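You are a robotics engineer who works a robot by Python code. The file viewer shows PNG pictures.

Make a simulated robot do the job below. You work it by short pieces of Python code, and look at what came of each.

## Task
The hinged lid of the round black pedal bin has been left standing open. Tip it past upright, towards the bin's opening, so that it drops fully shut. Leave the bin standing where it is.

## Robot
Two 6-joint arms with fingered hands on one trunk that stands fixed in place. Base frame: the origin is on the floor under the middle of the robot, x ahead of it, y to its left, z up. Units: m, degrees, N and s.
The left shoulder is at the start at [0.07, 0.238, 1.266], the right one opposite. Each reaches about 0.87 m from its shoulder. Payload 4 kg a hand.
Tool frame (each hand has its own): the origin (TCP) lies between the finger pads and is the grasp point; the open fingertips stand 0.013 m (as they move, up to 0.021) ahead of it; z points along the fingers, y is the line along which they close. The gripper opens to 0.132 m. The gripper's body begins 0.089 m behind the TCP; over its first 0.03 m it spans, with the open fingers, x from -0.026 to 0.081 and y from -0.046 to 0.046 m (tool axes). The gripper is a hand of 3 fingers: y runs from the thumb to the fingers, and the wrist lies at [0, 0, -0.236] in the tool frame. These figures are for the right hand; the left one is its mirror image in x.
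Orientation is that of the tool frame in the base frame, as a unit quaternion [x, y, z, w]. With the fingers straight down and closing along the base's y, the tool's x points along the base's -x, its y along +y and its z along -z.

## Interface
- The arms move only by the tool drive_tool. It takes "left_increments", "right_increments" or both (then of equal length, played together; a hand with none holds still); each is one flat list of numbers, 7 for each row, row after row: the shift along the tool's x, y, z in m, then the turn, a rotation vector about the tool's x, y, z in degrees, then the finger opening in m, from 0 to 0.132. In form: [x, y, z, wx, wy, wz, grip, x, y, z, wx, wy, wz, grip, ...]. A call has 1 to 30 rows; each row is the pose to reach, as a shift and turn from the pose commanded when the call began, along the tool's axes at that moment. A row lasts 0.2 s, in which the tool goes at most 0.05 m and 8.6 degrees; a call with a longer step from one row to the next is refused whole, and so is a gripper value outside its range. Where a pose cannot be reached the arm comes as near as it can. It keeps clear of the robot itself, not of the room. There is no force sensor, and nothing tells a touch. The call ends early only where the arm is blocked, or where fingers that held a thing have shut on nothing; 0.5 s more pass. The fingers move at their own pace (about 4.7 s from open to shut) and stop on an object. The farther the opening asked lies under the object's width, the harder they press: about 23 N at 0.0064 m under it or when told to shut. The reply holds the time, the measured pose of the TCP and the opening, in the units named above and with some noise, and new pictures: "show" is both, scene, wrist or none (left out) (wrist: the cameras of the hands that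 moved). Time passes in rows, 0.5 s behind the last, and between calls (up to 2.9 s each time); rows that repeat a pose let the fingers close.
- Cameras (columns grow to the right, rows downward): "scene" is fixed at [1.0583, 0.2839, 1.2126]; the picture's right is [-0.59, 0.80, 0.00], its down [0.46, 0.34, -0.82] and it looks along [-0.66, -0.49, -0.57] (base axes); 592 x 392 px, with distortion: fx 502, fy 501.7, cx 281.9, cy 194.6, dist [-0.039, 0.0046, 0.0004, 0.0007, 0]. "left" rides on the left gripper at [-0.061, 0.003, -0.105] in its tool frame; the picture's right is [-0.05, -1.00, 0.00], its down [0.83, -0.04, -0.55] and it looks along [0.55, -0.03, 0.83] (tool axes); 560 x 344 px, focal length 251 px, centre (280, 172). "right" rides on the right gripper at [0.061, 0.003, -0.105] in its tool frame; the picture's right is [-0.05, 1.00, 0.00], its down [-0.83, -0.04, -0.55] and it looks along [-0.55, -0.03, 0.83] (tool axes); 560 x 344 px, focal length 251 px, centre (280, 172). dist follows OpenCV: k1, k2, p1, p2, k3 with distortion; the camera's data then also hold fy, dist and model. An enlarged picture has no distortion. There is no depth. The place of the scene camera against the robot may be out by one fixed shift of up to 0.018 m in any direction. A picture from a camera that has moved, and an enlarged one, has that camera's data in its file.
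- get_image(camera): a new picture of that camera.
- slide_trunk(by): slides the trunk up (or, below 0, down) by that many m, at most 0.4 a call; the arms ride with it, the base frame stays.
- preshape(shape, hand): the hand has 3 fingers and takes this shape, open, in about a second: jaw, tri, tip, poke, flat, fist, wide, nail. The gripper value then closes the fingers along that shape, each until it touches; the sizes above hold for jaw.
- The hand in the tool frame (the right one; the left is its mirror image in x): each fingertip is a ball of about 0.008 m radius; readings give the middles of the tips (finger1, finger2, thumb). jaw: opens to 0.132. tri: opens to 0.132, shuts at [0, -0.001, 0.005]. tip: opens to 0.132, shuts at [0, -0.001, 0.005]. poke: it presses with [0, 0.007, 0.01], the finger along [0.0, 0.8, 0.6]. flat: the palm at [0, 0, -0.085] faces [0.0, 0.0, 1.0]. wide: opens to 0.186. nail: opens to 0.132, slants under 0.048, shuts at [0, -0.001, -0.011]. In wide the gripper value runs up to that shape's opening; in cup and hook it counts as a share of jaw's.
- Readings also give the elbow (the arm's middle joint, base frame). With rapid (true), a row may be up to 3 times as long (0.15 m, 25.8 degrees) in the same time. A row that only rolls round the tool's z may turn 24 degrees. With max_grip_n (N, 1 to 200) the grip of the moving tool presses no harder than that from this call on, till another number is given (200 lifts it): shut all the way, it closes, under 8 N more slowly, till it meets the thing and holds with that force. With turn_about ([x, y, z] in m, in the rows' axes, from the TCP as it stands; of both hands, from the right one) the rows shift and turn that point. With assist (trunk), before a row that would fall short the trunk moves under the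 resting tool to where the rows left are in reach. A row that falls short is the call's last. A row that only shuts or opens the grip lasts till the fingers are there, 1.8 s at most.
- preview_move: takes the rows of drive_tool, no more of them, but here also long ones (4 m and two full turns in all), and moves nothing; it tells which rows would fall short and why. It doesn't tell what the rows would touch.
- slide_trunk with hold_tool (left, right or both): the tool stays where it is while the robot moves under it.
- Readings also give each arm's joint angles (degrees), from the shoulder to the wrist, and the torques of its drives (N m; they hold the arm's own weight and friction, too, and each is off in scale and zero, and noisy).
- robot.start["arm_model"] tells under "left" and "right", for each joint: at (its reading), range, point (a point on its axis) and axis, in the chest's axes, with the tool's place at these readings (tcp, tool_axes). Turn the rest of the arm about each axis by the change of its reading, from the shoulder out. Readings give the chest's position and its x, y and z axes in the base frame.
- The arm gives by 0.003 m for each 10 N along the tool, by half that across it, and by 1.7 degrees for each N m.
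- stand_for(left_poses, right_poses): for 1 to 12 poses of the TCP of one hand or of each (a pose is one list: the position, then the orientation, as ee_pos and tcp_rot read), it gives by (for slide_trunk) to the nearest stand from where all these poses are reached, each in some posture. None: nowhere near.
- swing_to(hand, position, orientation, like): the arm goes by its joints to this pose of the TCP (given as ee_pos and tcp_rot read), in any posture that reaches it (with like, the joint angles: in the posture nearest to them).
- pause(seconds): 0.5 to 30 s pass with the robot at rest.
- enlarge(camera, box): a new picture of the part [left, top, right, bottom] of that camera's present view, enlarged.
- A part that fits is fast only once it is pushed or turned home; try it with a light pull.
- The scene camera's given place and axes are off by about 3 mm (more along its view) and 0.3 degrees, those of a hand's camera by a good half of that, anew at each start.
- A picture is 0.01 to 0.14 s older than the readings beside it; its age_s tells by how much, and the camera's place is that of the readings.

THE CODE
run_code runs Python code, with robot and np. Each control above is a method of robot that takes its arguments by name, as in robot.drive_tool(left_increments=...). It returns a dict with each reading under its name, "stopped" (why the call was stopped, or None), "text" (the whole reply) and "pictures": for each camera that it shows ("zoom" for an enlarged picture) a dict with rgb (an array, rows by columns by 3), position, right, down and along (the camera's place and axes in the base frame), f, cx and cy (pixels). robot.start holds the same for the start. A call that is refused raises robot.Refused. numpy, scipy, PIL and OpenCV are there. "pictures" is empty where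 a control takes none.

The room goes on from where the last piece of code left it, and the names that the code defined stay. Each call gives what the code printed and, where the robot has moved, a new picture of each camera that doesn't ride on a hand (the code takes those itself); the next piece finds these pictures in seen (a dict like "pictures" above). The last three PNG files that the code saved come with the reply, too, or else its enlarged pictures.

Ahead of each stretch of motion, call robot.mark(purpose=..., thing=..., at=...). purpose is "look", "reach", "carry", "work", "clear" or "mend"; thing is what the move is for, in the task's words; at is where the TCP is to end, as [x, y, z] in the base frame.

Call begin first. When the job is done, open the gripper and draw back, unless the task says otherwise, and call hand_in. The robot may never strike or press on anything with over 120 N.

Request:
begin()

```text
The code runs in /workdir/runs/start0.
t: 0.0
left_ee_pos: [0.5447, 0.2368, 0.8457]
left_tcp_rot: [-0.001, 1.0, 0.001, -0.002]
left_grip_width: 0.1319
left_shape: jaw
left_fingertips: [[-0.0115, 0.0733, 0.0052], [0.012, 0.0743, 0.0048], [0.0001, -0.0745, 0.0036]]
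left_joint angles: [26.3, 0.0, 0.0, 85.9, 0.0, -112.2, 90.1]
left_joint torques: [10.33, -0.09, -0.34, 4.78, -0.01, 0.14, -0.02]
left_elbow: [0.2406, 0.2369, 0.9901]
right_ee_pos: [0.3513, -0.469, 0.8452]
right_tcp_rot: [-0.001, 1.0, 0.001, -0.001]
right_grip_width: 0.132
right_shape: jaw
right_fingertips: [[0.0115, 0.0743, 0.0044], [-0.0114, 0.0738, 0.0049], [0.0002, -0.0758, 0.0043]]
right_joint angles: [-30.8, 86.8, 0.0, 112.0, 74.6, -62.8, -65.2]
right_joint torques: [5.79, 11.14, -0.48, 1.12, 0.01, 0.0, -0.05]
right_elbow: [0.0873, -0.5591, 1.2321]
trunk travel left (down, up): [-0.712, 0.228]
chest position: [0.0042, -0.0024, 1.2658]
chest axes: [[1.0, -0.0002, -0.0022], [0.0002, 1.0, 0.0011], [0.0022, -0.0011, 1.0]]
at 0 s; pictures: scene
```

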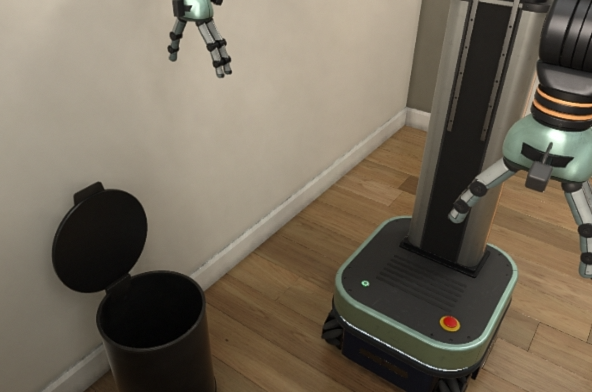

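```python
from PIL import Image
print(robot.start.keys())
print(robot.start['arm_model'])
P={}
for c in ['scene','left','right']:
    r=robot.get_image(camera=c)
    p=r['pictures'][c]; P[c]=p
    print(c,{k:v for k,v in p.items() if k!='rgb'})
Image.fromarray(P['left']['rgb']).resize((1120,688),Image.LANCZOS).save('l.png')
Image.fromarray(P['right']['rgb']).resize((1120,688),Image.LANCZOS).save('r.png')
r=robot.enlarge(camera='scene',box=[20,160,260,392])
Z=r['pictures']['zoom'];print({k:v for k,v in Z.items() if k!='rgb'},Z['rgb'].shape)
Image.fromarray(Z['rgb']).save('z.png')
```

```text
dict_keys(['stopped', 'text', 't', 'left_ee_pos', 'left_tcp_rot', 'left_grip_width', 'left_shape', 'left_fingertips', 'left_joint angles', 'left_joint torques', 'left_elbow', 'right_ee_pos', 'right_tcp_rot', 'right_grip_width', 'right_shape', 'right_fingertips', 'right_joint angles', 'right_joint torques', 'right_elbow', 'trunk travel left (down, up)', 'chest position', 'chest axes', 'pictures', 'arm_model'])
{'left': {'at': [26.33, 0.03, 0.0, 85.91, 0.05, -112.18, 90.07], 'range': [[-66.0, 170.0], [-23.0, 147.0], [0.0, 0.0], [2.0, 144.0], [-164.0, 164.0], [-115.0, 115.0], [-172.0, 172.0]], 'point': [[0.0673, 0.1693, 0.0004], [0.0673, 0.2391, 0.0003], [0.1101, 0.239, -0.0858], [0.2369, 0.2389, -0.2733], [0.3416, 0.239, -0.2626], [0.54, 0.2391, -0.1809], [0.5402, 0.239, -0.2359]], 'axis': [[0.0, -1.0, 0.0011], [0.8953, 0.0005, 0.4455], [0.0, 0.0, 0.0], [0.0003, -1.0, 0.0005], [-0.9247, -0.0005, -0.3806], [0.0, -1.0, 0.0013], [-0.0033, 0.0013, 1.0]], 'slides': [False, False, False, False, False, False, False], 'tcp': [0.5408, 0.2388, -0.4173], 'tool_axes': [[-1.0, -0.0011, -0.0033], [-0.0011, 1.0, -0.0013], [0.0033, -0.0013, -1.0]]}, 'right': {'at': [-30.85, 86.77, 0.0, 111.98, 74.56,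 -62.77, -65.16], 'range': [[-66.0, 170.0], [-23.0, 147.0], [0.0, 0.0], [2.0, 144.0], [-164.0, 164.0], [-115.0, 115.0], [-172.0, 172.0]], 'point': [[0.0673, -0.1665, 0.0008], [0.0673, -0.2363, 0.0008], [0.0645, -0.3323, -0.0037], [0.0838, -0.5563, -0.0296], [0.1741, -0.5464, -0.0827], [0.3474, -0.4663, -0.1805], [0.3476, -0.4664, -0.2355]], 'axis': [[0.0, -1.0, 0.0011], [-0.8596, 0.0006, 0.5109], [0.0, 0.0, 0.0], [0.5101, -0.0555, 0.8583], [0.8079, 0.3733, -0.456], [0.4203, -0.9074, 0.0019], [0.0023, -0.001, -1.0]], 'slides': [False, False, False, False, False, False, False], 'tcp': [0.348, -0.4665, -0.4169], 'tool_axes': [[-1.0, -0.0002, -0.0023], [-0.0001, 1.0, -0.001], [0.0023, -0.001, -1.0]]}}
scene {'position': array([1.0583, 0.2839, 1.2126]), 'right': array([-0.595 ,  0.8037,  0.    ]), 'down': array([ 0.455 ,  0.3368, -0.8244]), 'along': array([-0.6625, -0.4905, -0.5661]), 'f': 502.0, 'cx': 281.9, 'cy': 194.6, 'fy': 501.7, 'dist': array([-0.039 ,  0.0046,  0.0004,  0.0007,  0.    ]), 'model': 'radial', 'age_s': 0.023}
left {'position': array([0.6063, 0.2394, 0.9514]), 'right': array([ 5.380e-02, -9.986e-01,  4.000e-04]), 'down': array([-0.8309, -0.0446,  0.5546]), 'along': array([-0.5538, -0.0301, -0.8321]), 'f': 251.4, 'cx': 280.0, 'cy': 172.0, 'age_s': 0.02}
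right {'position': array([ 0.2908, -0.4646,  0.9525]), 'right': array([0.0511, 0.9986, 0.0029]), 'down': array([ 0.8322, -0.0442,  0.5526]), 'along': array([ 0.5521, -0.0258, -0.8334]), 'f': 251.4, 'cx': 280.0, 'cy': 172.0, 'age_s': 0.015}
{'position': array([1.0583, 0.2839, 1.2126]), 'right': array([-0.595 ,  0.8037,  0.    ]), 'down': array([ 0.455 ,  0.3368, -0.8244]), 'along': array([-0.6625, -0.4905, -0.5661]), 'f': 835.4, 'cx': 528.8, 'cy': 58.2, 'age_s': 0.023} (393, 592, 3)
at 0 s; pictures: l.png, r.png, z.png
```

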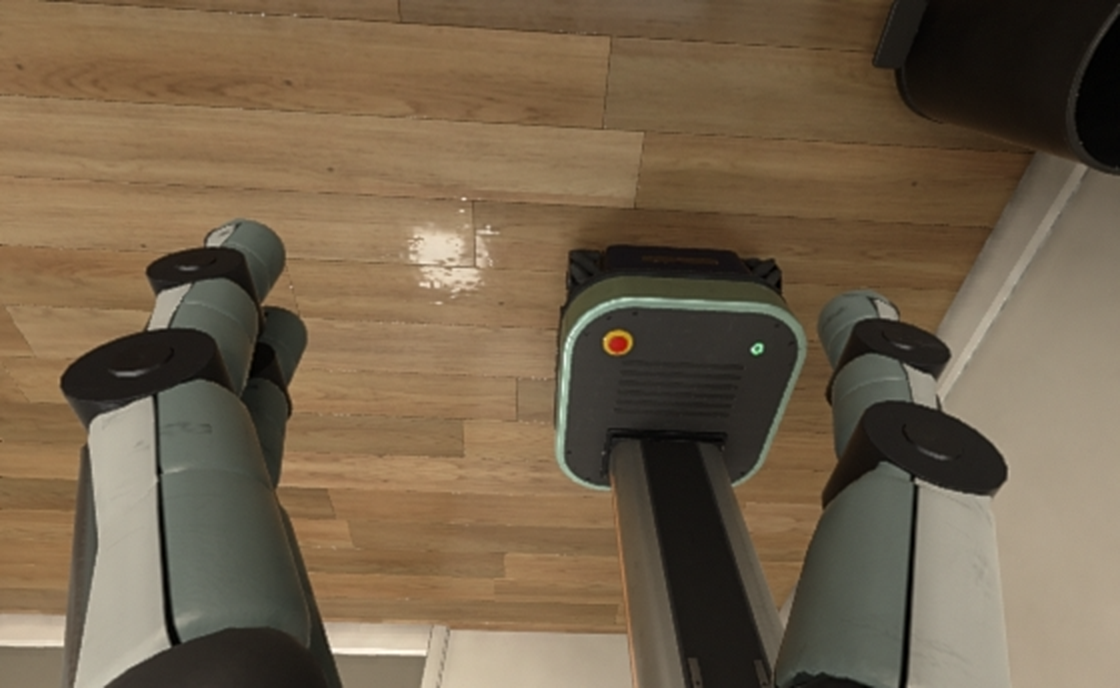

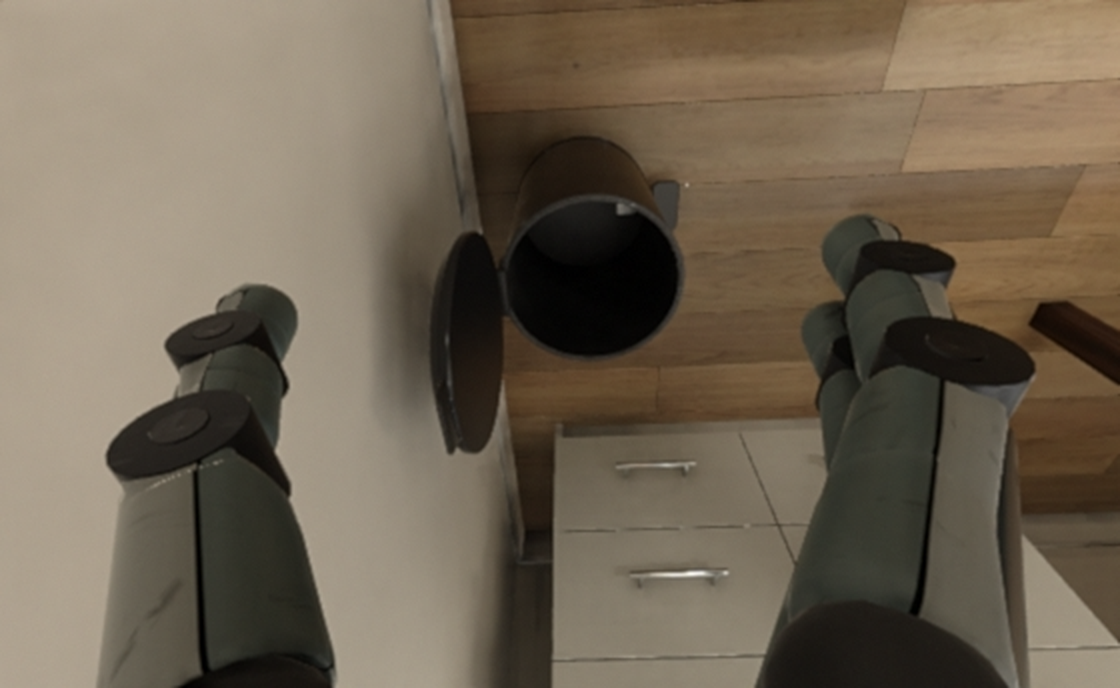

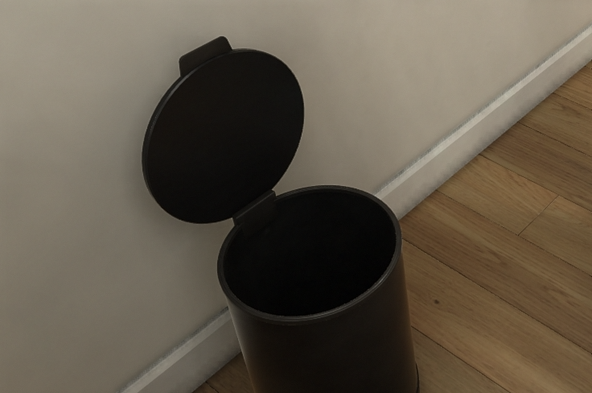

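```python
def zoom(c,box,name,gam=0.6):
    r=robot.enlarge(camera=c,box=box)
    Z=r['pictures']['zoom'];print({k:v for k,v in Z.items() if k!='rgb'},Z['rgb'].shape)
    im=(255*(Z['rgb']/255.)**gam).astype('uint8')
    im=Image.fromarray(im);im.resize((im.width*2,im.height*2),Image.LANCZOS).save(name)
    return Z
ZS=zoom('scene',[20,170,290,360],'zs.png')
ZR=zoom('right',[170,60,400,240],'zr.png')
ZR2=zoom('right',[190,150,290,235],'zr2.png')
```

```text
{'position': array([1.0583, 0.2839, 1.2126]), 'right': array([-0.595 ,  0.8037,  0.    ]), 'down': array([ 0.455 ,  0.3368, -0.8244]), 'along': array([-0.6625, -0.4905, -0.5661]), 'f': 1021.2, 'cx': 558.2, 'cy': 50.7, 'age_s': 0.023} (393, 592, 3)
{'position': array([ 0.2908, -0.4646,  0.9525]), 'right': array([0.0511, 0.9986, 0.0029]), 'down': array([ 0.8322, -0.0442,  0.5526]), 'along': array([ 0.5521, -0.0258, -0.8334]), 'f': 480.5, 'cx': 270.4, 'cy': 214.0, 'age_s': 0.015} (344, 560, 3)
{'position': array([ 0.2908, -0.4646,  0.9525]), 'right': array([0.0511, 0.9986, 0.0029]), 'down': array([ 0.8322, -0.0442,  0.5526]), 'along': array([ 0.5521, -0.0258, -0.8334]), 'f': 1017.5, 'cx': 441.9, 'cy': 89.0, 'age_s': 0.015} (344, 560, 3)
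at 0 s; pictures: zs.png, zr.png, zr2.png
```

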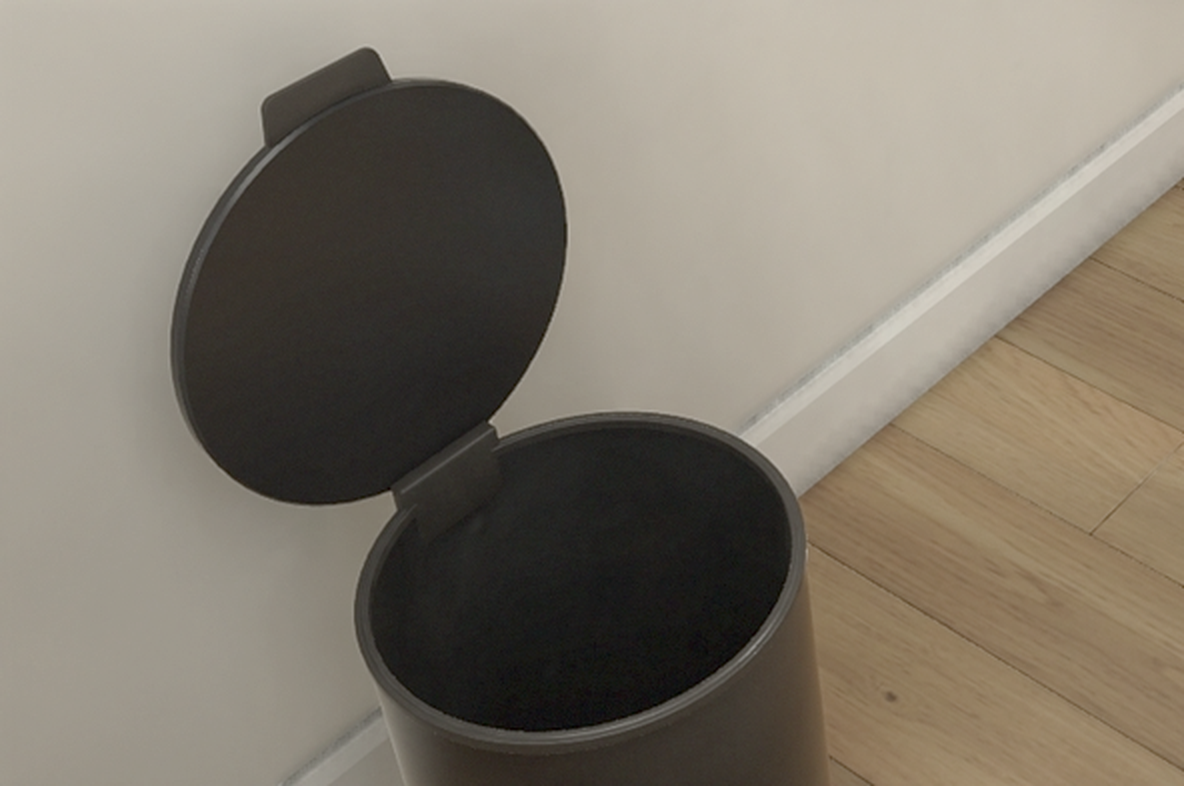

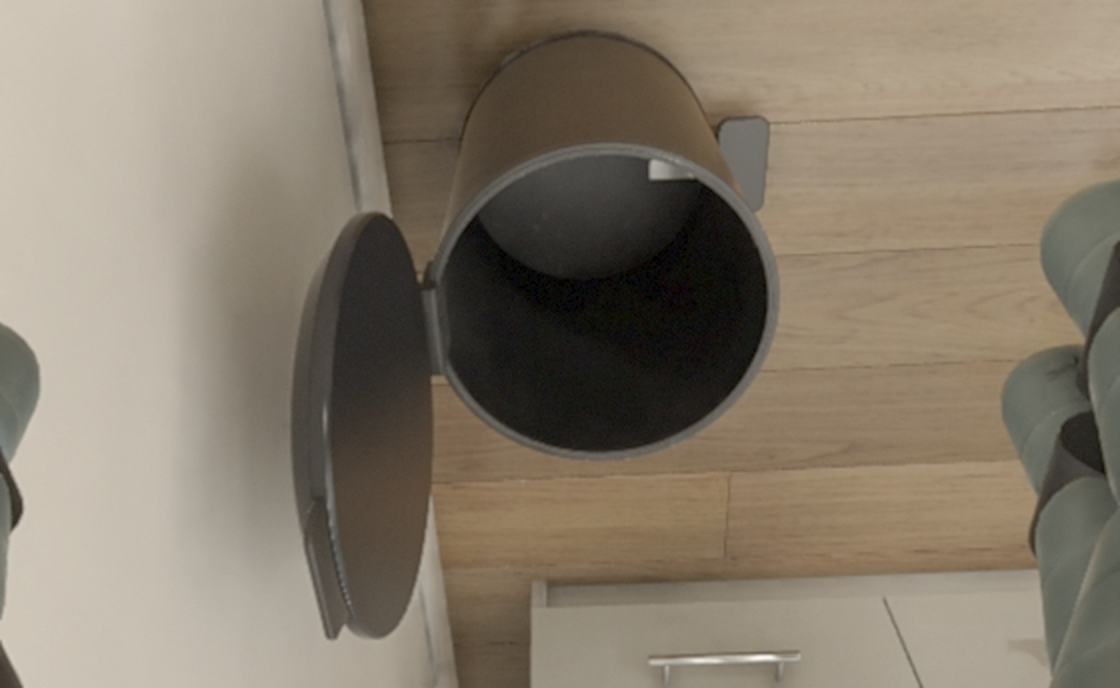

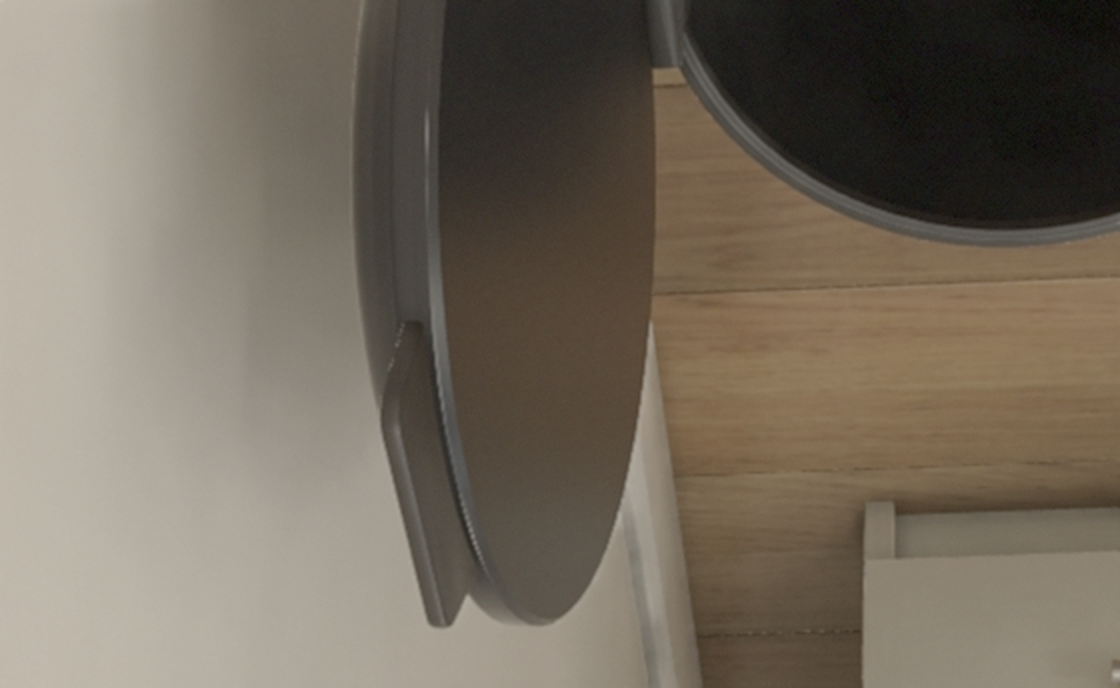

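```python
from scipy.optimize import least_squares
from scipy.spatial.transform import Rotation as Rot
def ray(Z,u,v,s=2):
    u=(u+0.5)/s-0.5;v=(v+0.5)/s-0.5
    d=Z['along']+Z['right']*(u-Z['cx'])/Z['f']+Z['down']*(v-Z['cy'])/Z['f']
    return np.array(Z['position']),d/np.linalg.norm(d)
def tri(*rs):
    A=0;b=0
    for o,d in rs:
        M=np.eye(3)-np.outer(d,d);A=A+M;b=b+M@o
    p=np.linalg.solve(A,b)
    return p,[round(np.linalg.norm(np.cross(p-o,d)),4) for o,d in rs]
def onz(r,z):
    o,d=r;return o+d*(z-o[2])/d[2]
def proj(Z,p,s=2):
    q=np.array(p)-Z['position'];w=q@Z['along']
    return np.stack([((q@Z['right'])/w*Z['f']+Z['cx']+.5)*s-.5,((q@Z['down'])/w*Z['f']+Z['cy']+.5)*s-.5],-1)
np.set_printoptions(precision=4,suppress=True)
print('tab+x',tri(ray(ZS,264,101),ray(ZR2,438,624)))
print('tab-x',tri(ray(ZS,371,48),ray(ZR2,390,412)))
print('tabbase+x',tri(ray(ZS,270,146),ray(ZR2,466,594)))
print('tabbase-x',tri(ray(ZS,391,81),ray(ZR2,420,323)))
print('hinge+x',tri(ray(ZS,396,489),ray(ZR,438,374)))
print('hinge-x',tri(ray(ZS,491,424),ray(ZR,430,288)))
print('knot',onz(ray(ZS,890,696),0),onz(ray(P['right'],576,65),0))
# rim
rs=[(355,610),(380,680),(450,733),(540,748),(640,730),(740,668),(795,590),(806,535),(780,475),(720,430),(620,411),(540,423)]
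rr=[(600,144),(520,164),(462,212),(440,370),(480,420),(540,451),(600,461),(680,441),(745,390),(778,300),(760,226),(690,162)]
def f(x):
    e=[np.linalg.norm(onz(ray(ZS,*p),x[2])[:2]-x[:2])-x[3] for p in rs]
    e+=[np.linalg.norm(onz(ray(ZR,*p),x[2])[:2]-x[:2])-x[3] for p in rr]
    return e
s=least_squares(f,[.6,-.45,.3,.1]);print('rim',s.x,np.array(s.fun))
# lid underside
ls=[(184,350),(200,265),(250,180),(330,112),(430,82),(510,108),(560,185),(566,250),(540,350),(330,504),(250,490),(200,430)]
lr=[(378,214),(350,255),(335,330),(331,420),(337,520),(355,615),(378,638),(405,610),(426,530),(433,430),(415,270)]
def f2(x):
    c=x[:3];n=np.array([np.sin(x[3])*np.cos(x[4]),np.cos(x[3])*np.cos(x[4]),np.sin(x[4])])
    e=[]
    for Z,pp in((ZS,ls),(ZR,lr)):
        for p in pp:
            o,d=ray(Z,*p);q=o+d*((c-o)@n)/(d@n);e.append((np.linalg.norm(q-c)-x[5])*(1 if Z is ZS else .4))
    return e
s2=least_squares(f2,[.6,-.58,.45,0,.2,.1]);print('lid',s2.x,np.degrees(s2.x[3:5]),np.array(s2.fun))
print('skirt floor',[onz(ray(ZS,*p),0) for p in [(803,495),(1000,333),(1180,180)]],[onz(ray(ZR,*p),0) for p in [(362,0),(390,200),(445,580),(457,680)]])
```

```text
tab+x (array([ 0.6253, -0.5817,  0.6213]), [np.float64(0.0013), np.float64(0.0013)])
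tab-x (array([ 0.5617, -0.5802,  0.6215]), [np.float64(0.002), np.float64(0.002)])
tabbase+x (array([ 0.633 , -0.5779,  0.6011]), [np.float64(0.0043), np.float64(0.0043)])
tabbase-x (array([ 0.5564, -0.5775,  0.5983]), [np.float64(0.0018), np.float64(0.0018)])
hinge+x (array([ 0.6289, -0.552 ,  0.3645]), [np.float64(0.0017), np.float64(0.0017)])
hinge-x (array([ 0.562 , -0.5499,  0.3656]), [np.float64(0.0017), np.float64(0.0017)])
knot [ 0.3601 -0.4411  0.    ] [ 0.3669 -0.4399  0.    ]
rim [ 0.5973 -0.4337  0.3505  0.1231] [-0.0037 -0.0042 -0.0007  0.0019  0.0039  0.0027  0.0027  0.0041  0.0021
  0.0014  0.0012  0.0002 -0.003  -0.0012 -0.0006  0.0027  0.0025  0.001
  0.0017 -0.0009 -0.0021 -0.0038 -0.004  -0.004 ]
lid [ 0.5928 -0.5661  0.4768  0.0039  0.0664  0.1233] [0.2213 3.8032] [-0.0015 -0.0007 -0.0005 -0.0001  0.0011  0.0003 -0.0005 -0.0003  0.0021
  0.0004  0.0016 -0.0011 -0.0027 -0.0015 -0.0004 -0.0002  0.0004  0.003
  0.0018  0.      0.0001  0.0001 -0.0029]
skirt floor [array([ 0.2494, -0.635 ,  0.    ]), array([-0.0027, -0.6326,  0.    ]), array([-0.2879, -0.6348,  0.    ])] [array([ 0.442 , -0.6342,  0.    ]), array([ 0.6324, -0.6348,  0.    ]), array([ 1.156 , -0.6341, -0.    ]), array([ 1.3489, -0.6373, -0.    ])]
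at 0 s; pictures: none, as the robot has not moved
```

```python
# wall / skirting-top line, parallel to x: intersect in the y-z plane
def yz(r1,r2):
    (o1,d1),(o2,d2)=r1,r2
    t=np.linalg.solve(np.array([d1[1:],-d2[1:]]).T,o2[1:]-o1[1:]);return o1[1:]+t[0]*d1[1:]
print('wall',yz(ray(ZS,748,420),ray(ZR,322,0)),yz(ray(ZS,1000,228),ray(ZR,353,205)))
def R_tilt(a): return Rot.from_euler('y',-a,degrees=True)*Rot.from_quat([0,1,0,0])
TH=np.array([0,-0.075,0.004])
for a in (15,25,35):
    R=R_tilt(a)
    poses=[list(np.array(t)-R.apply(TH))+list(R.as_quat()) for t in [(0.594,-0.607,0.66),(0.594,-0.607,0.606),(0.594,-0.46,0.588),(0.55,-0.46,0.70)]]
    print(a,R.apply([0,0,1]),robot.stand_for(right_poses=[[float(v) for v in p] for p in poses])['text'])
ZH=zoom('scene',[140,0,260,90],'zh.png',0.9)
ZT=zoom('right',[400,100,560,344],'zt.png',0.8)
```

```text
wall [-0.6488  0.1019] [-0.6537  0.0909]
15 [ 0.2588  0.     -0.9659] by: -0.3
25 [ 0.4226  0.     -0.9063] by: -0.4
35 [ 0.5736  0.     -0.8192] by: -0.3
{'position': array([1.0583, 0.2839, 1.2126]), 'right': array([-0.595 ,  0.8037,  0.    ]), 'down': array([ 0.455 ,  0.3368, -0.8244]), 'along': array([-0.6625, -0.4905, -0.5661]), 'f': 2146.2, 'cx': 649.3, 'cy': 840.7, 'age_s': 0.023} (393, 592, 3)
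{'position': array([ 0.2908, -0.4646,  0.9525]), 'right': array([0.0511, 0.9986, 0.0029]), 'down': array([ 0.8322, -0.0442,  0.5526]), 'along': array([ 0.5521, -0.0258, -0.8334]), 'f': 354.5, 'cx': 165.2, 'cy': 101.5, 'age_s': 0.015} (344, 560, 3)
at 0 s; pictures: scene, zh.png, zt.png
```

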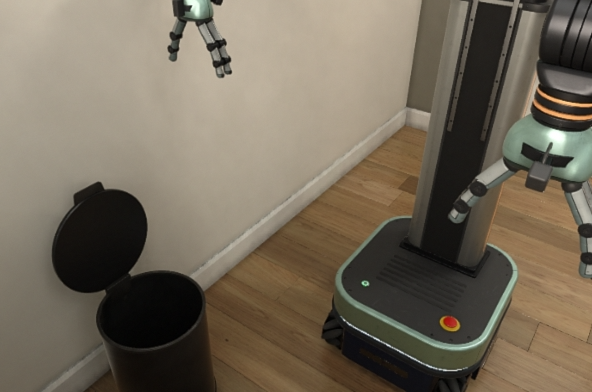

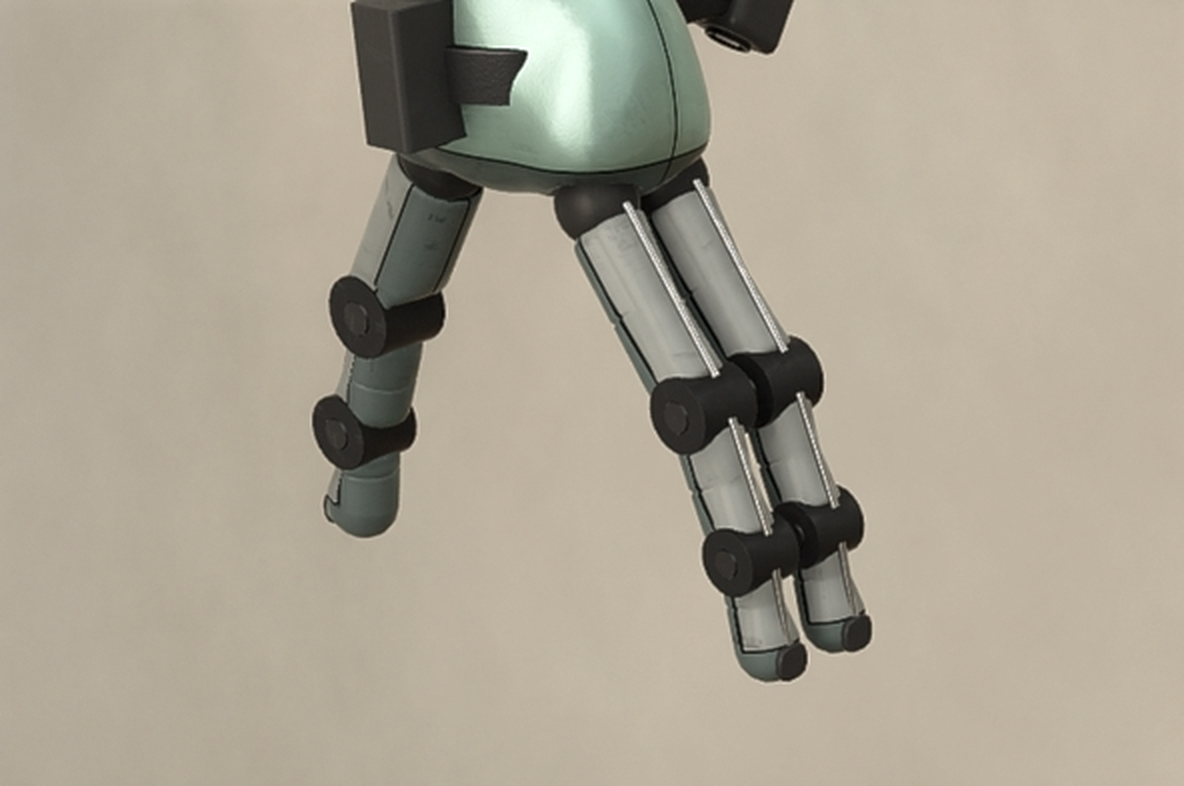

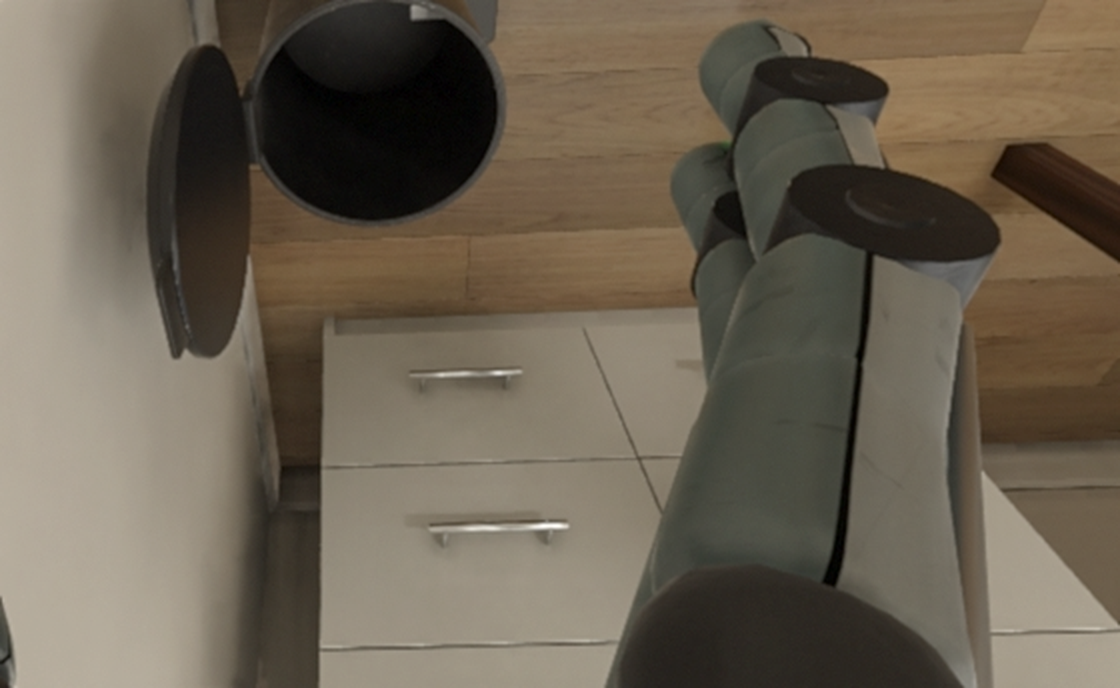

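```python
S=robot.start
R0=Rot.from_quat(S['right_tcp_rot']);p0=np.array(S['right_ee_pos'])
print(proj(ZH,p0+R0.apply(S['right_fingertips'])))
M=S['arm_model']['right'];C=np.array(S['chest position']);CA=np.array(S['chest axes']).T
def fk(q,dz=0):
    R=np.eye(3);t=np.zeros(3);pts=[]
    for i in range(7):
        a=np.array(M['axis'][i]);p=np.array(M['point'][i]);pts.append(R@p+t)
        Ri=Rot.from_rotvec(a*np.radians(q[i]-M['at'][i])).as_matrix()
        t=R@(p-Ri@p)+t;R=R@Ri
    w=lambda p:C+[0,0,dz]+CA@p
    return w(R@np.array(M['tcp'])+t),Rot.from_matrix(CA@R@np.array(M['tool_axes']).T),[w(p) for p in pts]
idx=[0,1,3,4,5,6];rg=np.array(M['range'])[idx]
def ik(p,R,q0,dz):
    def f(x):
        q=np.zeros(7);q[idx]=x;a,b,_=fk(q,dz);return np.r_[a-p,0.2*(b*R.inv()).as_rotvec()]
    s=least_squares(f,np.array(q0)[idx],bounds=(rg[:,0],rg[:,1]));q=np.zeros(7);q[idx]=s.x;return q,np.linalg.norm(s.fun)
for dz,a in [(-0.15,35),(-0.18,35),(-0.2,30),(-0.2,40),(-0.25,30),(-0.3,30)]:
    print('dz',dz,'tilt',a)
    q=M['at'];t0=p0+R0.apply(TH)+[0,0,dz]
    W=[(t0,0),((0.594,-0.607,0.67),a),((0.594,-0.607,0.606),a),((0.594,-0.46,0.588),a),((0.5,-0.46,0.68),a)]
    for (ta,aa),(tb,ab) in zip(W,W[1:]):
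        for u in np.linspace(0,1,9)[1:]:
            R=R_tilt(aa+(ab-aa)*u);p=np.array(ta)*(1-u)+np.array(tb)*u-R.apply(TH)
            q,e=ik(p,R,q,dz)
        print('  ',q.round(0),round(e,4),fk(q,dz)[2][3])
```

```text
[[803.0474 632.6394]
 [736.052  663.1393]
 [328.9419 518.2021]]
dz -0.15 tilt 35
   [  12.   42.    0.   74.   49.  -56. -103.] 0.0 [ 0.15   -0.4539  0.8901]
   [  15.   36.    0.   62.   48.  -48. -112.] 0.0 [ 0.1652 -0.4283  0.8736]
   [  8.  21.   0.  79.  24. -53. -95.] 0.0 [ 0.1433 -0.3533  0.8241]
   [-12.  40.   0. 112.  30. -62. -74.] 0.0 [ 0.0509 -0.4439  0.8691]
dz -0.18 tilt 35
   [  12.   45.    0.   78.   50.  -59. -100.] 0.0 [ 0.1463 -0.4657  0.8707]
   [  13.   39.    0.   68.   48.  -52. -107.] 0.0 [ 0.1566 -0.4403  0.8502]
   [  8.  23.   0.  85.  24. -58. -92.] 0.0 [ 0.1403 -0.3624  0.7972]
   [-11.  45.   0. 116.  33. -64. -70.] 0.0 [ 0.0559 -0.464   0.8568]
dz -0.2 tilt 30
   [ 17.  45.   0.  78.  48. -68. -99.] 0.0 [ 0.165  -0.4647  0.8569]
   [  17.   39.    0.   69.   45.  -61. -105.] 0.0 [ 0.1709 -0.4424  0.8376]
   [ 11.  23.   0.  86.  24. -67. -92.] 0.0 [ 0.1579 -0.3645  0.7828]
   [ -6.  45.   0. 117.  37. -74. -71.] 0.0 [ 0.0776 -0.4665  0.8388]
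dz -0.2 tilt 40
   [  7.  49.   0.  83.  53. -53. -97.] 0.0 [ 0.127  -0.4803  0.8609]
   [   8.   42.    0.   73.   51.  -47. -105.] 0.0 [ 0.136  -0.4527  0.8346]
   [  4.  25.   0.  90.  25. -54. -90.] 0.0 [ 0.123  -0.3718  0.7777]
   [-16.  50.   0. 120.  31. -57. -63.] 0.0 [ 0.0452 -0.486   0.8619]
dz -0.25 tilt 30
   [ 18.  49.   0.  83.  50. -74. -96.] 0.0 [ 0.1659 -0.4798  0.825 ]
   [  16.   44.    0.   76.   47.  -67. -100.] 0.0 [ 0.1655 -0.46    0.8022]
   [ 12.  26.   0.  93.  26. -75. -89.] 0.0 [ 0.1619 -0.379   0.741 ]
   [ -3.  53.   0. 121.  43. -78. -65.] 0.0 [ 0.09   -0.495   0.8224]
dz -0.3 tilt 30
   [ 21.  52.   0.  86.  53. -79. -93.] 0.0 [ 0.1712 -0.4915  0.7936]
   [ 18.  48.   0.  82.  49. -72. -97.] 0.0 [ 0.1652 -0.4759  0.7698]
   [ 15.  29.   0.  98.  28. -82. -86.] 0.0 [ 0.1714 -0.3931  0.702 ]
   [  1.  61.   0. 124.  51. -81. -60.] 0.0 [ 0.1032 -0.5185  0.8103]
at 0 s; pictures: none, as the robot has not moved
```

```python
def rows(pc,Rc,poses,g=0.132):
    out=[]
    for p,R in poses:
        out+=list(Rc.inv().apply(np.array(p)-pc))+list((Rc.inv()*R).as_rotvec(degrees=True))+[g]
    return [float(v) for v in out]
RT=R_tilt(35)
pA=np.array([0.594,-0.607,0.662])-RT.apply(TH)
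robot.mark(purpose='reach',thing='lid of the pedal bin',at=[float(v) for v in pA])
r=robot.slide_trunk(by=-0.15);print(r['text'])
pc=np.array(r['right_ee_pos']);Rc=Rot.from_quat(r['right_tcp_rot'])
us=np.linspace(0,1,11)[1:];us=us*us*(3-2*us)
poses=[(np.r_[pc[:2]+(pA-pc)[:2]*u,pc[2]+(pA-pc)[2]*u*u],R_tilt(35*u)) for u in us]
rw=rows(pc,Rc,poses)
pv=robot.preview_move(right_increments=rw);print(pv['text'])
```

```text
t: 2.4
left_ee_pos: [0.544, 0.2365, 0.6964]
left_tcp_rot: [-0.001, 1.0, 0.001, -0.002]
left_grip_width: 0.1319
left_shape: jaw
left_fingertips: [[-0.0115, 0.0733, 0.0052], [0.012, 0.0743, 0.0048], [0.0001, -0.0745, 0.0036]]
left_joint angles: [26.5, 0.0, 0.0, 86.0, -0.1, -112.4, 90.0]
left_joint torques: [9.93, -0.55, -0.3, 4.54, -0.04, 0.23, -0.01]
left_elbow: [0.2371, 0.2401, 0.8447]
right_ee_pos: [0.3517, -0.4684, 0.6971]
right_tcp_rot: [-0.001, 1.0, 0.001, -0.001]
right_grip_width: 0.132
right_shape: jaw
right_fingertips: [[0.0115, 0.0743, 0.0044], [-0.0114, 0.0738, 0.0049], [0.0002, -0.0758, 0.0043]]
right_joint angles: [-30.7, 87.0, 0.0, 112.0, 74.9, -62.8, -65.2]
right_joint torques: [5.54, 10.78, -0.5, 0.82, -0.11, 0.02, -0.08]
right_elbow: [0.0869, -0.5589, 1.0846]
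trunk travel left (down, up): [-0.562, 0.378]
chest position: [0.0039, -0.0011, 1.1155]
chest axes: [[1.0, 0.0, -0.0019], [0.0, 1.0, 0.0011], [0.0019, -0.0011, 1.0]]
every row is in reach
right fingertips at the last pose, as now bent (base frame): [[0.583, -0.458, 0.655], [0.603, -0.458, 0.669], [0.592, -0.607, 0.663]]
at 2 s; pictures: scene
```

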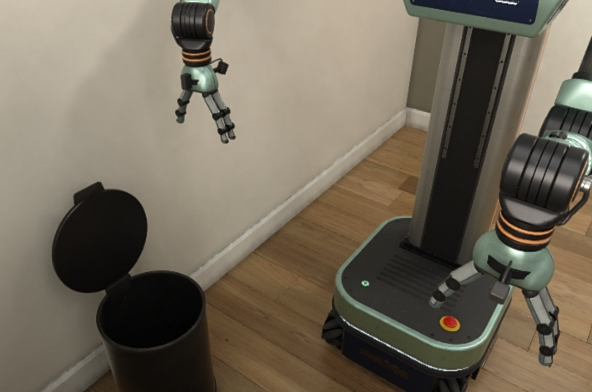

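```python
robot.mark(purpose='reach',thing='lid of the pedal bin',at=[float(v) for v in pA])
r=robot.drive_tool(right_increments=rw,show='wrist');print(r['stopped'],r['right_ee_pos'],r['right_tcp_rot'],r['right_elbow'])
W1=r['pictures']['right']
Image.fromarray((255*(W1['rgb']/255.)**.7).astype('uint8')).resize((1120,688),Image.LANCZOS).save('w1.png')
ZS2=zoom('scene',[20,100,200,230],'zs2.png',0.7)
tips=np.array(r['right_ee_pos'])+Rot.from_quat(r['right_tcp_rot']).apply(r['right_fingertips'])
print(tips,proj(W1,tips),proj(ZS2,tips))
print(proj(W1,[[0.6253,-0.5817,0.6213],[0.5617,-0.5802,0.6215]]))
```

```text
None [0.5899, -0.5333, 0.6672] [0.0, 0.954, 0.0, 0.301] [0.1455, -0.4547, 0.891]
{'position': array([1.0583, 0.2839, 1.2126]), 'right': array([-0.595 ,  0.8037,  0.    ]), 'down': array([ 0.455 ,  0.3368, -0.8244]), 'along': array([-0.6625, -0.4905, -0.5661]), 'f': 1496.0, 'cx': 813.7, 'cy': 285.8, 'age_s': 0.021} (393, 592, 3)
[[ 0.583  -0.459   0.657 ]
 [ 0.602  -0.4595  0.6697]
 [ 0.5922 -0.6091  0.6636]] [[876.7281 247.4099]
 [847.3781 329.5331]
 [261.6643 318.4218]] [[681.7396 546.7272]
 [626.699  540.0692]
 [382.07   401.7635]]
[[419.9346 241.8125]
 [341.5576  86.8868]]
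at 5 s; pictures: scene, w1.png, zs2.png
```

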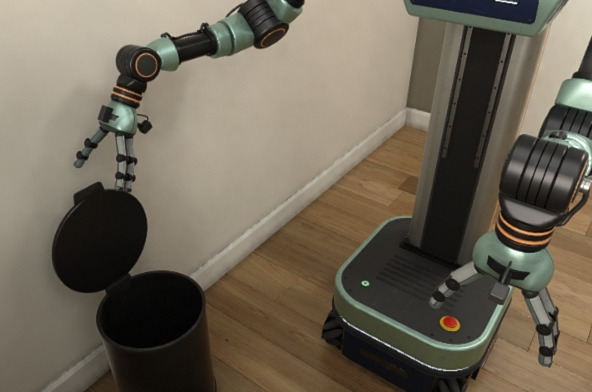

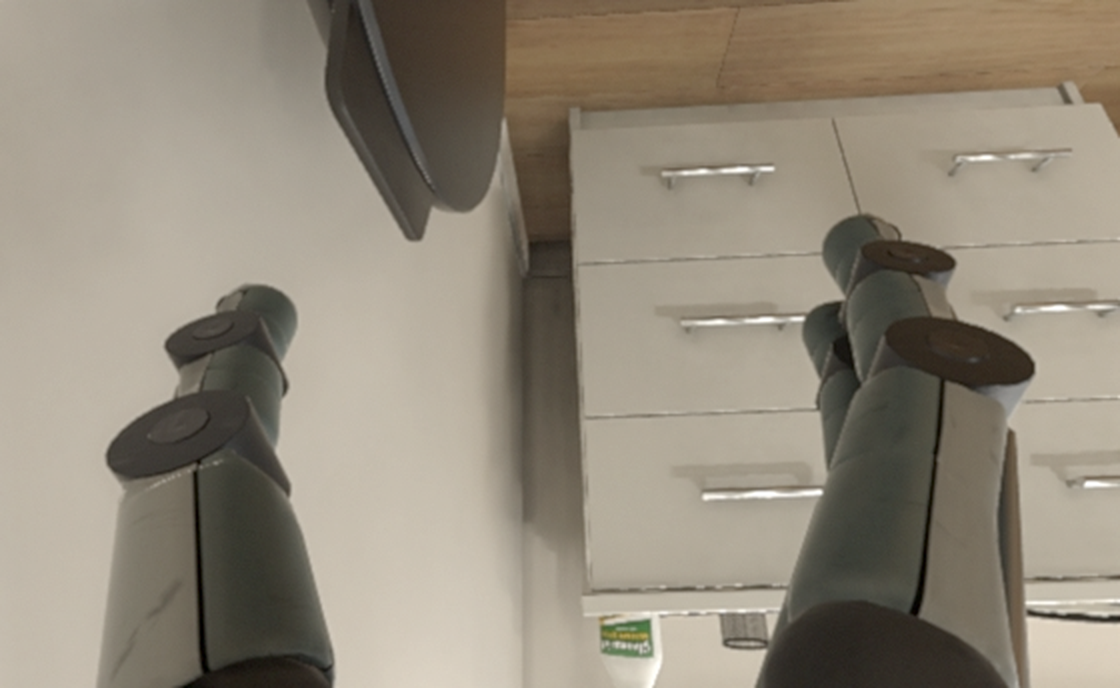

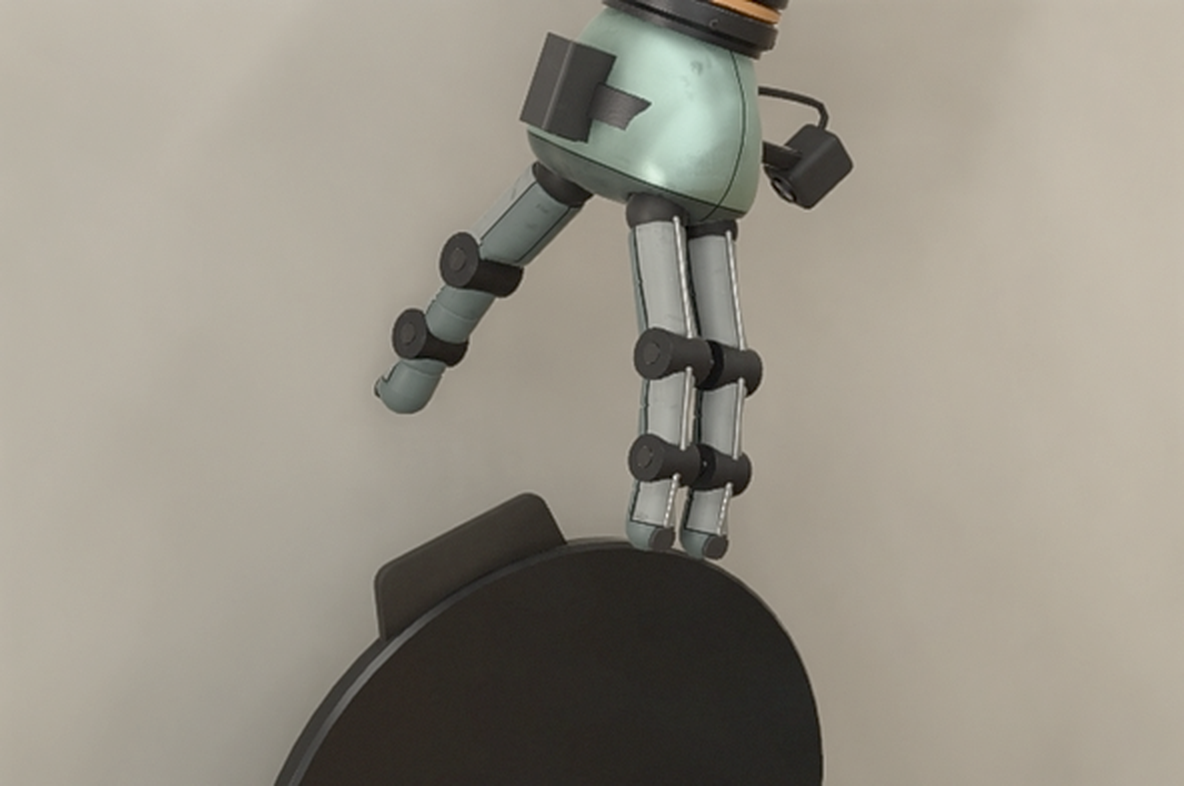

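```python
pc=np.array(r['right_ee_pos']);Rc=Rot.from_quat(r['right_tcp_rot']);off=pc-tips[2]
H=np.array([-0.555,0.360]);rad=0.246
down=[(0.594,-0.609,0.652),(0.595,-0.609,0.634),(0.596,-0.608,0.616),(0.596,-0.603,0.605)]
arc=[(0.596,H[0]+rad*np.sin(t),H[1]+rad*np.cos(t)) for t in np.radians([-9,-6.5,-3.5,0,4,8,12,16,20,23])]
poses=[(np.array(t)+off,Rc) for t in down+arc]
rw=rows(pc,Rc,poses)
pv=robot.preview_move(right_increments=rw);print(pv['text'])
if 'every row is in reach' in pv['text']:
    robot.mark(purpose='work',thing='lid of the pedal bin',at=[float(v) for v in poses[-1][0]])
    r=robot.drive_tool(right_increments=rw,show='both');print(r['stopped'],r['t'],r['right_ee_pos'],r['right_tcp_rot'])
    Image.fromarray(r['pictures']['right']['rgb']).save('w2.png')
```

```text
every row is in reach
right fingertips at the last pose, as now bent (base frame): [[0.587, -0.308, 0.578], [0.607, -0.308, 0.592], [0.596, -0.457, 0.586]]
None 8.7 [0.5904, -0.382, 0.5871] [0.0, 0.954, 0.0, 0.301]
at 9 s; pictures: scene, w2.png
```

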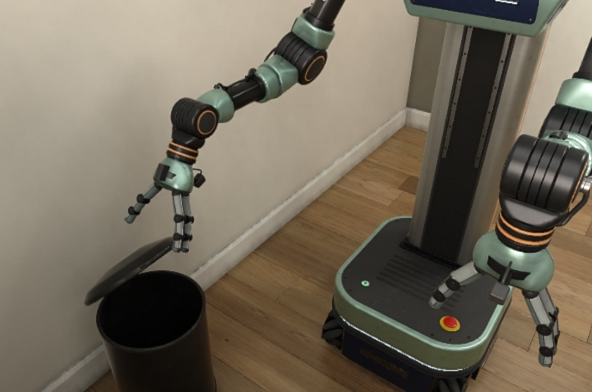

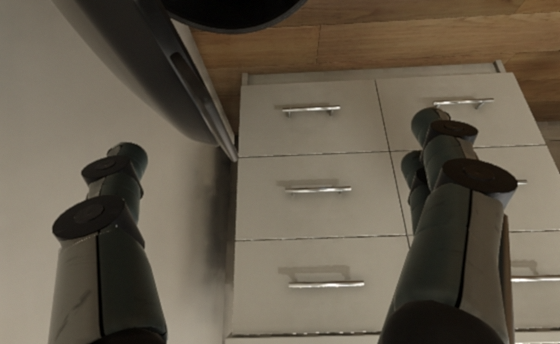

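```python
r=robot.pause(seconds=1.5);print(r['t'])
Z3=zoom('scene',[20,190,290,392],'z3.png',0.7)
```

```text
11.0
{'position': array([1.0583, 0.2839, 1.2126]), 'right': array([-0.595 ,  0.8037,  0.    ]), 'down': array([ 0.455 ,  0.3368, -0.8244]), 'along': array([-0.6625, -0.4905, -0.5661]), 'f': 958.5, 'cx': 542.6, 'cy': 9.0, 'age_s': 0.047} (393, 592, 3)
at 11 s; pictures: scene, z3.png
```

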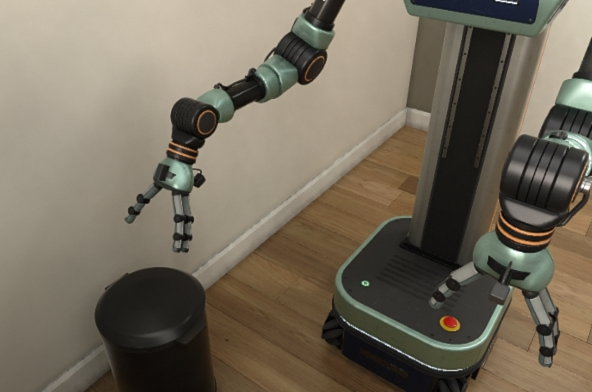

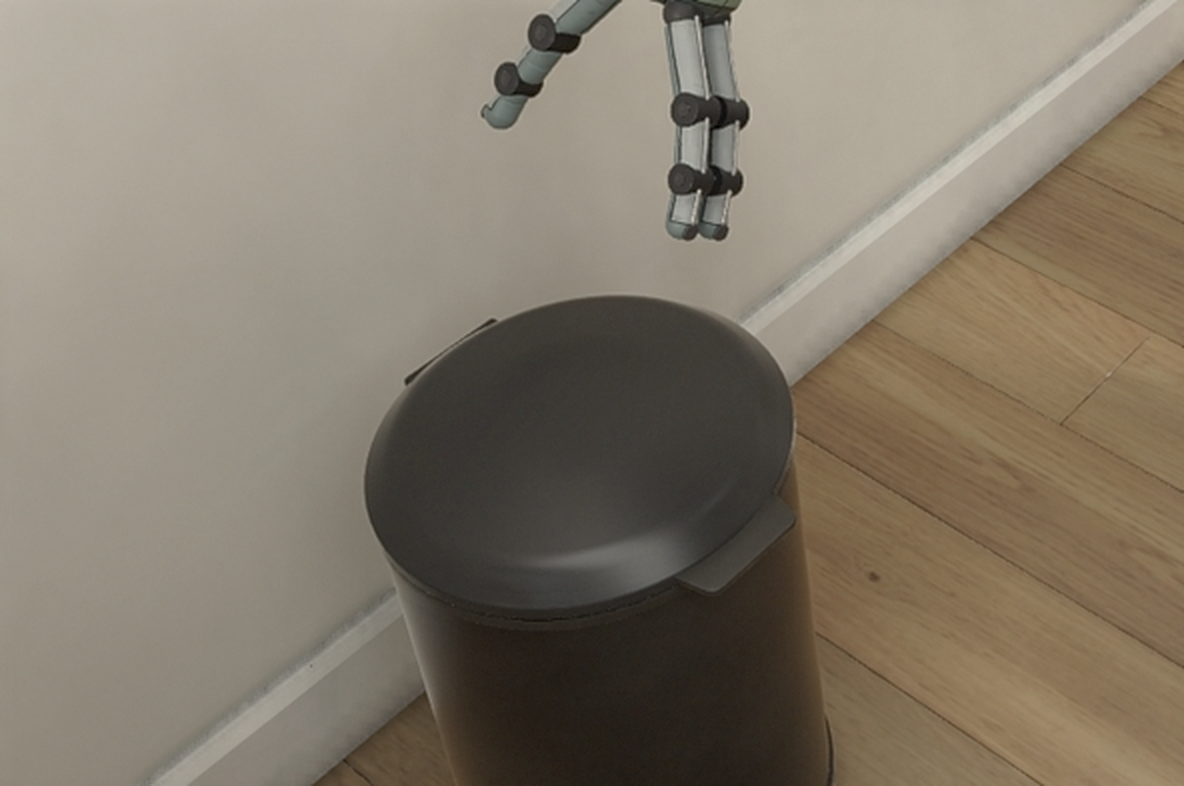

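```python
pc=np.array(r['right_ee_pos']);Rc=Rot.from_quat(r['right_tcp_rot'])
pE=pc+[-0.07,0,0.08]
robot.mark(purpose='clear',thing='lid of the pedal bin',at=[float(v) for v in pE])
r=robot.drive_tool(right_increments=rows(pc,Rc,[(pc+(pE-pc)*u,Rc) for u in (0.18,0.5,0.82,1)]));print(r['stopped'],r['right_ee_pos'])
Z4=zoom('scene',[80,255,230,375],'z4.png',0.55)
Z5=zoom('left',[420,0,560,100],'z5.png',0.55)
a=robot.get_image(camera='scene')['pictures']['scene']['rgb'];b=P['scene']['rgb']
Image.fromarray((255*(np.hstack([b[250:,80:240],a[250:,80:240]])/255.)**.6).astype('uint8')).resize((1280,568),Image.LANCZOS).save('cmp.png')
```

```text
None [0.5226, -0.3828, 0.6714]
{'position': array([1.0583, 0.2839, 1.2126]), 'right': array([-0.595 ,  0.8037,  0.    ]), 'down': array([ 0.455 ,  0.3368, -0.8244]), 'along': array([-0.6625, -0.4905, -0.5661]), 'f': 1614.6, 'cx': 708.1, 'cy': -194.6, 'age_s': 0.031} (393, 592, 3)
{'position': array([0.6043, 0.2396, 0.8006]), 'right': array([ 0.0515, -0.9987, -0.0011]), 'down': array([-0.8294, -0.0433,  0.5569]), 'along': array([-0.5563, -0.0277, -0.8306]), 'f': 864.9, 'cx': -403.2, 'cy': 591.7, 'age_s': 0.028} (344, 560, 3)
at 12 s; pictures: scene, z4.png, z5.png, cmp.png
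```

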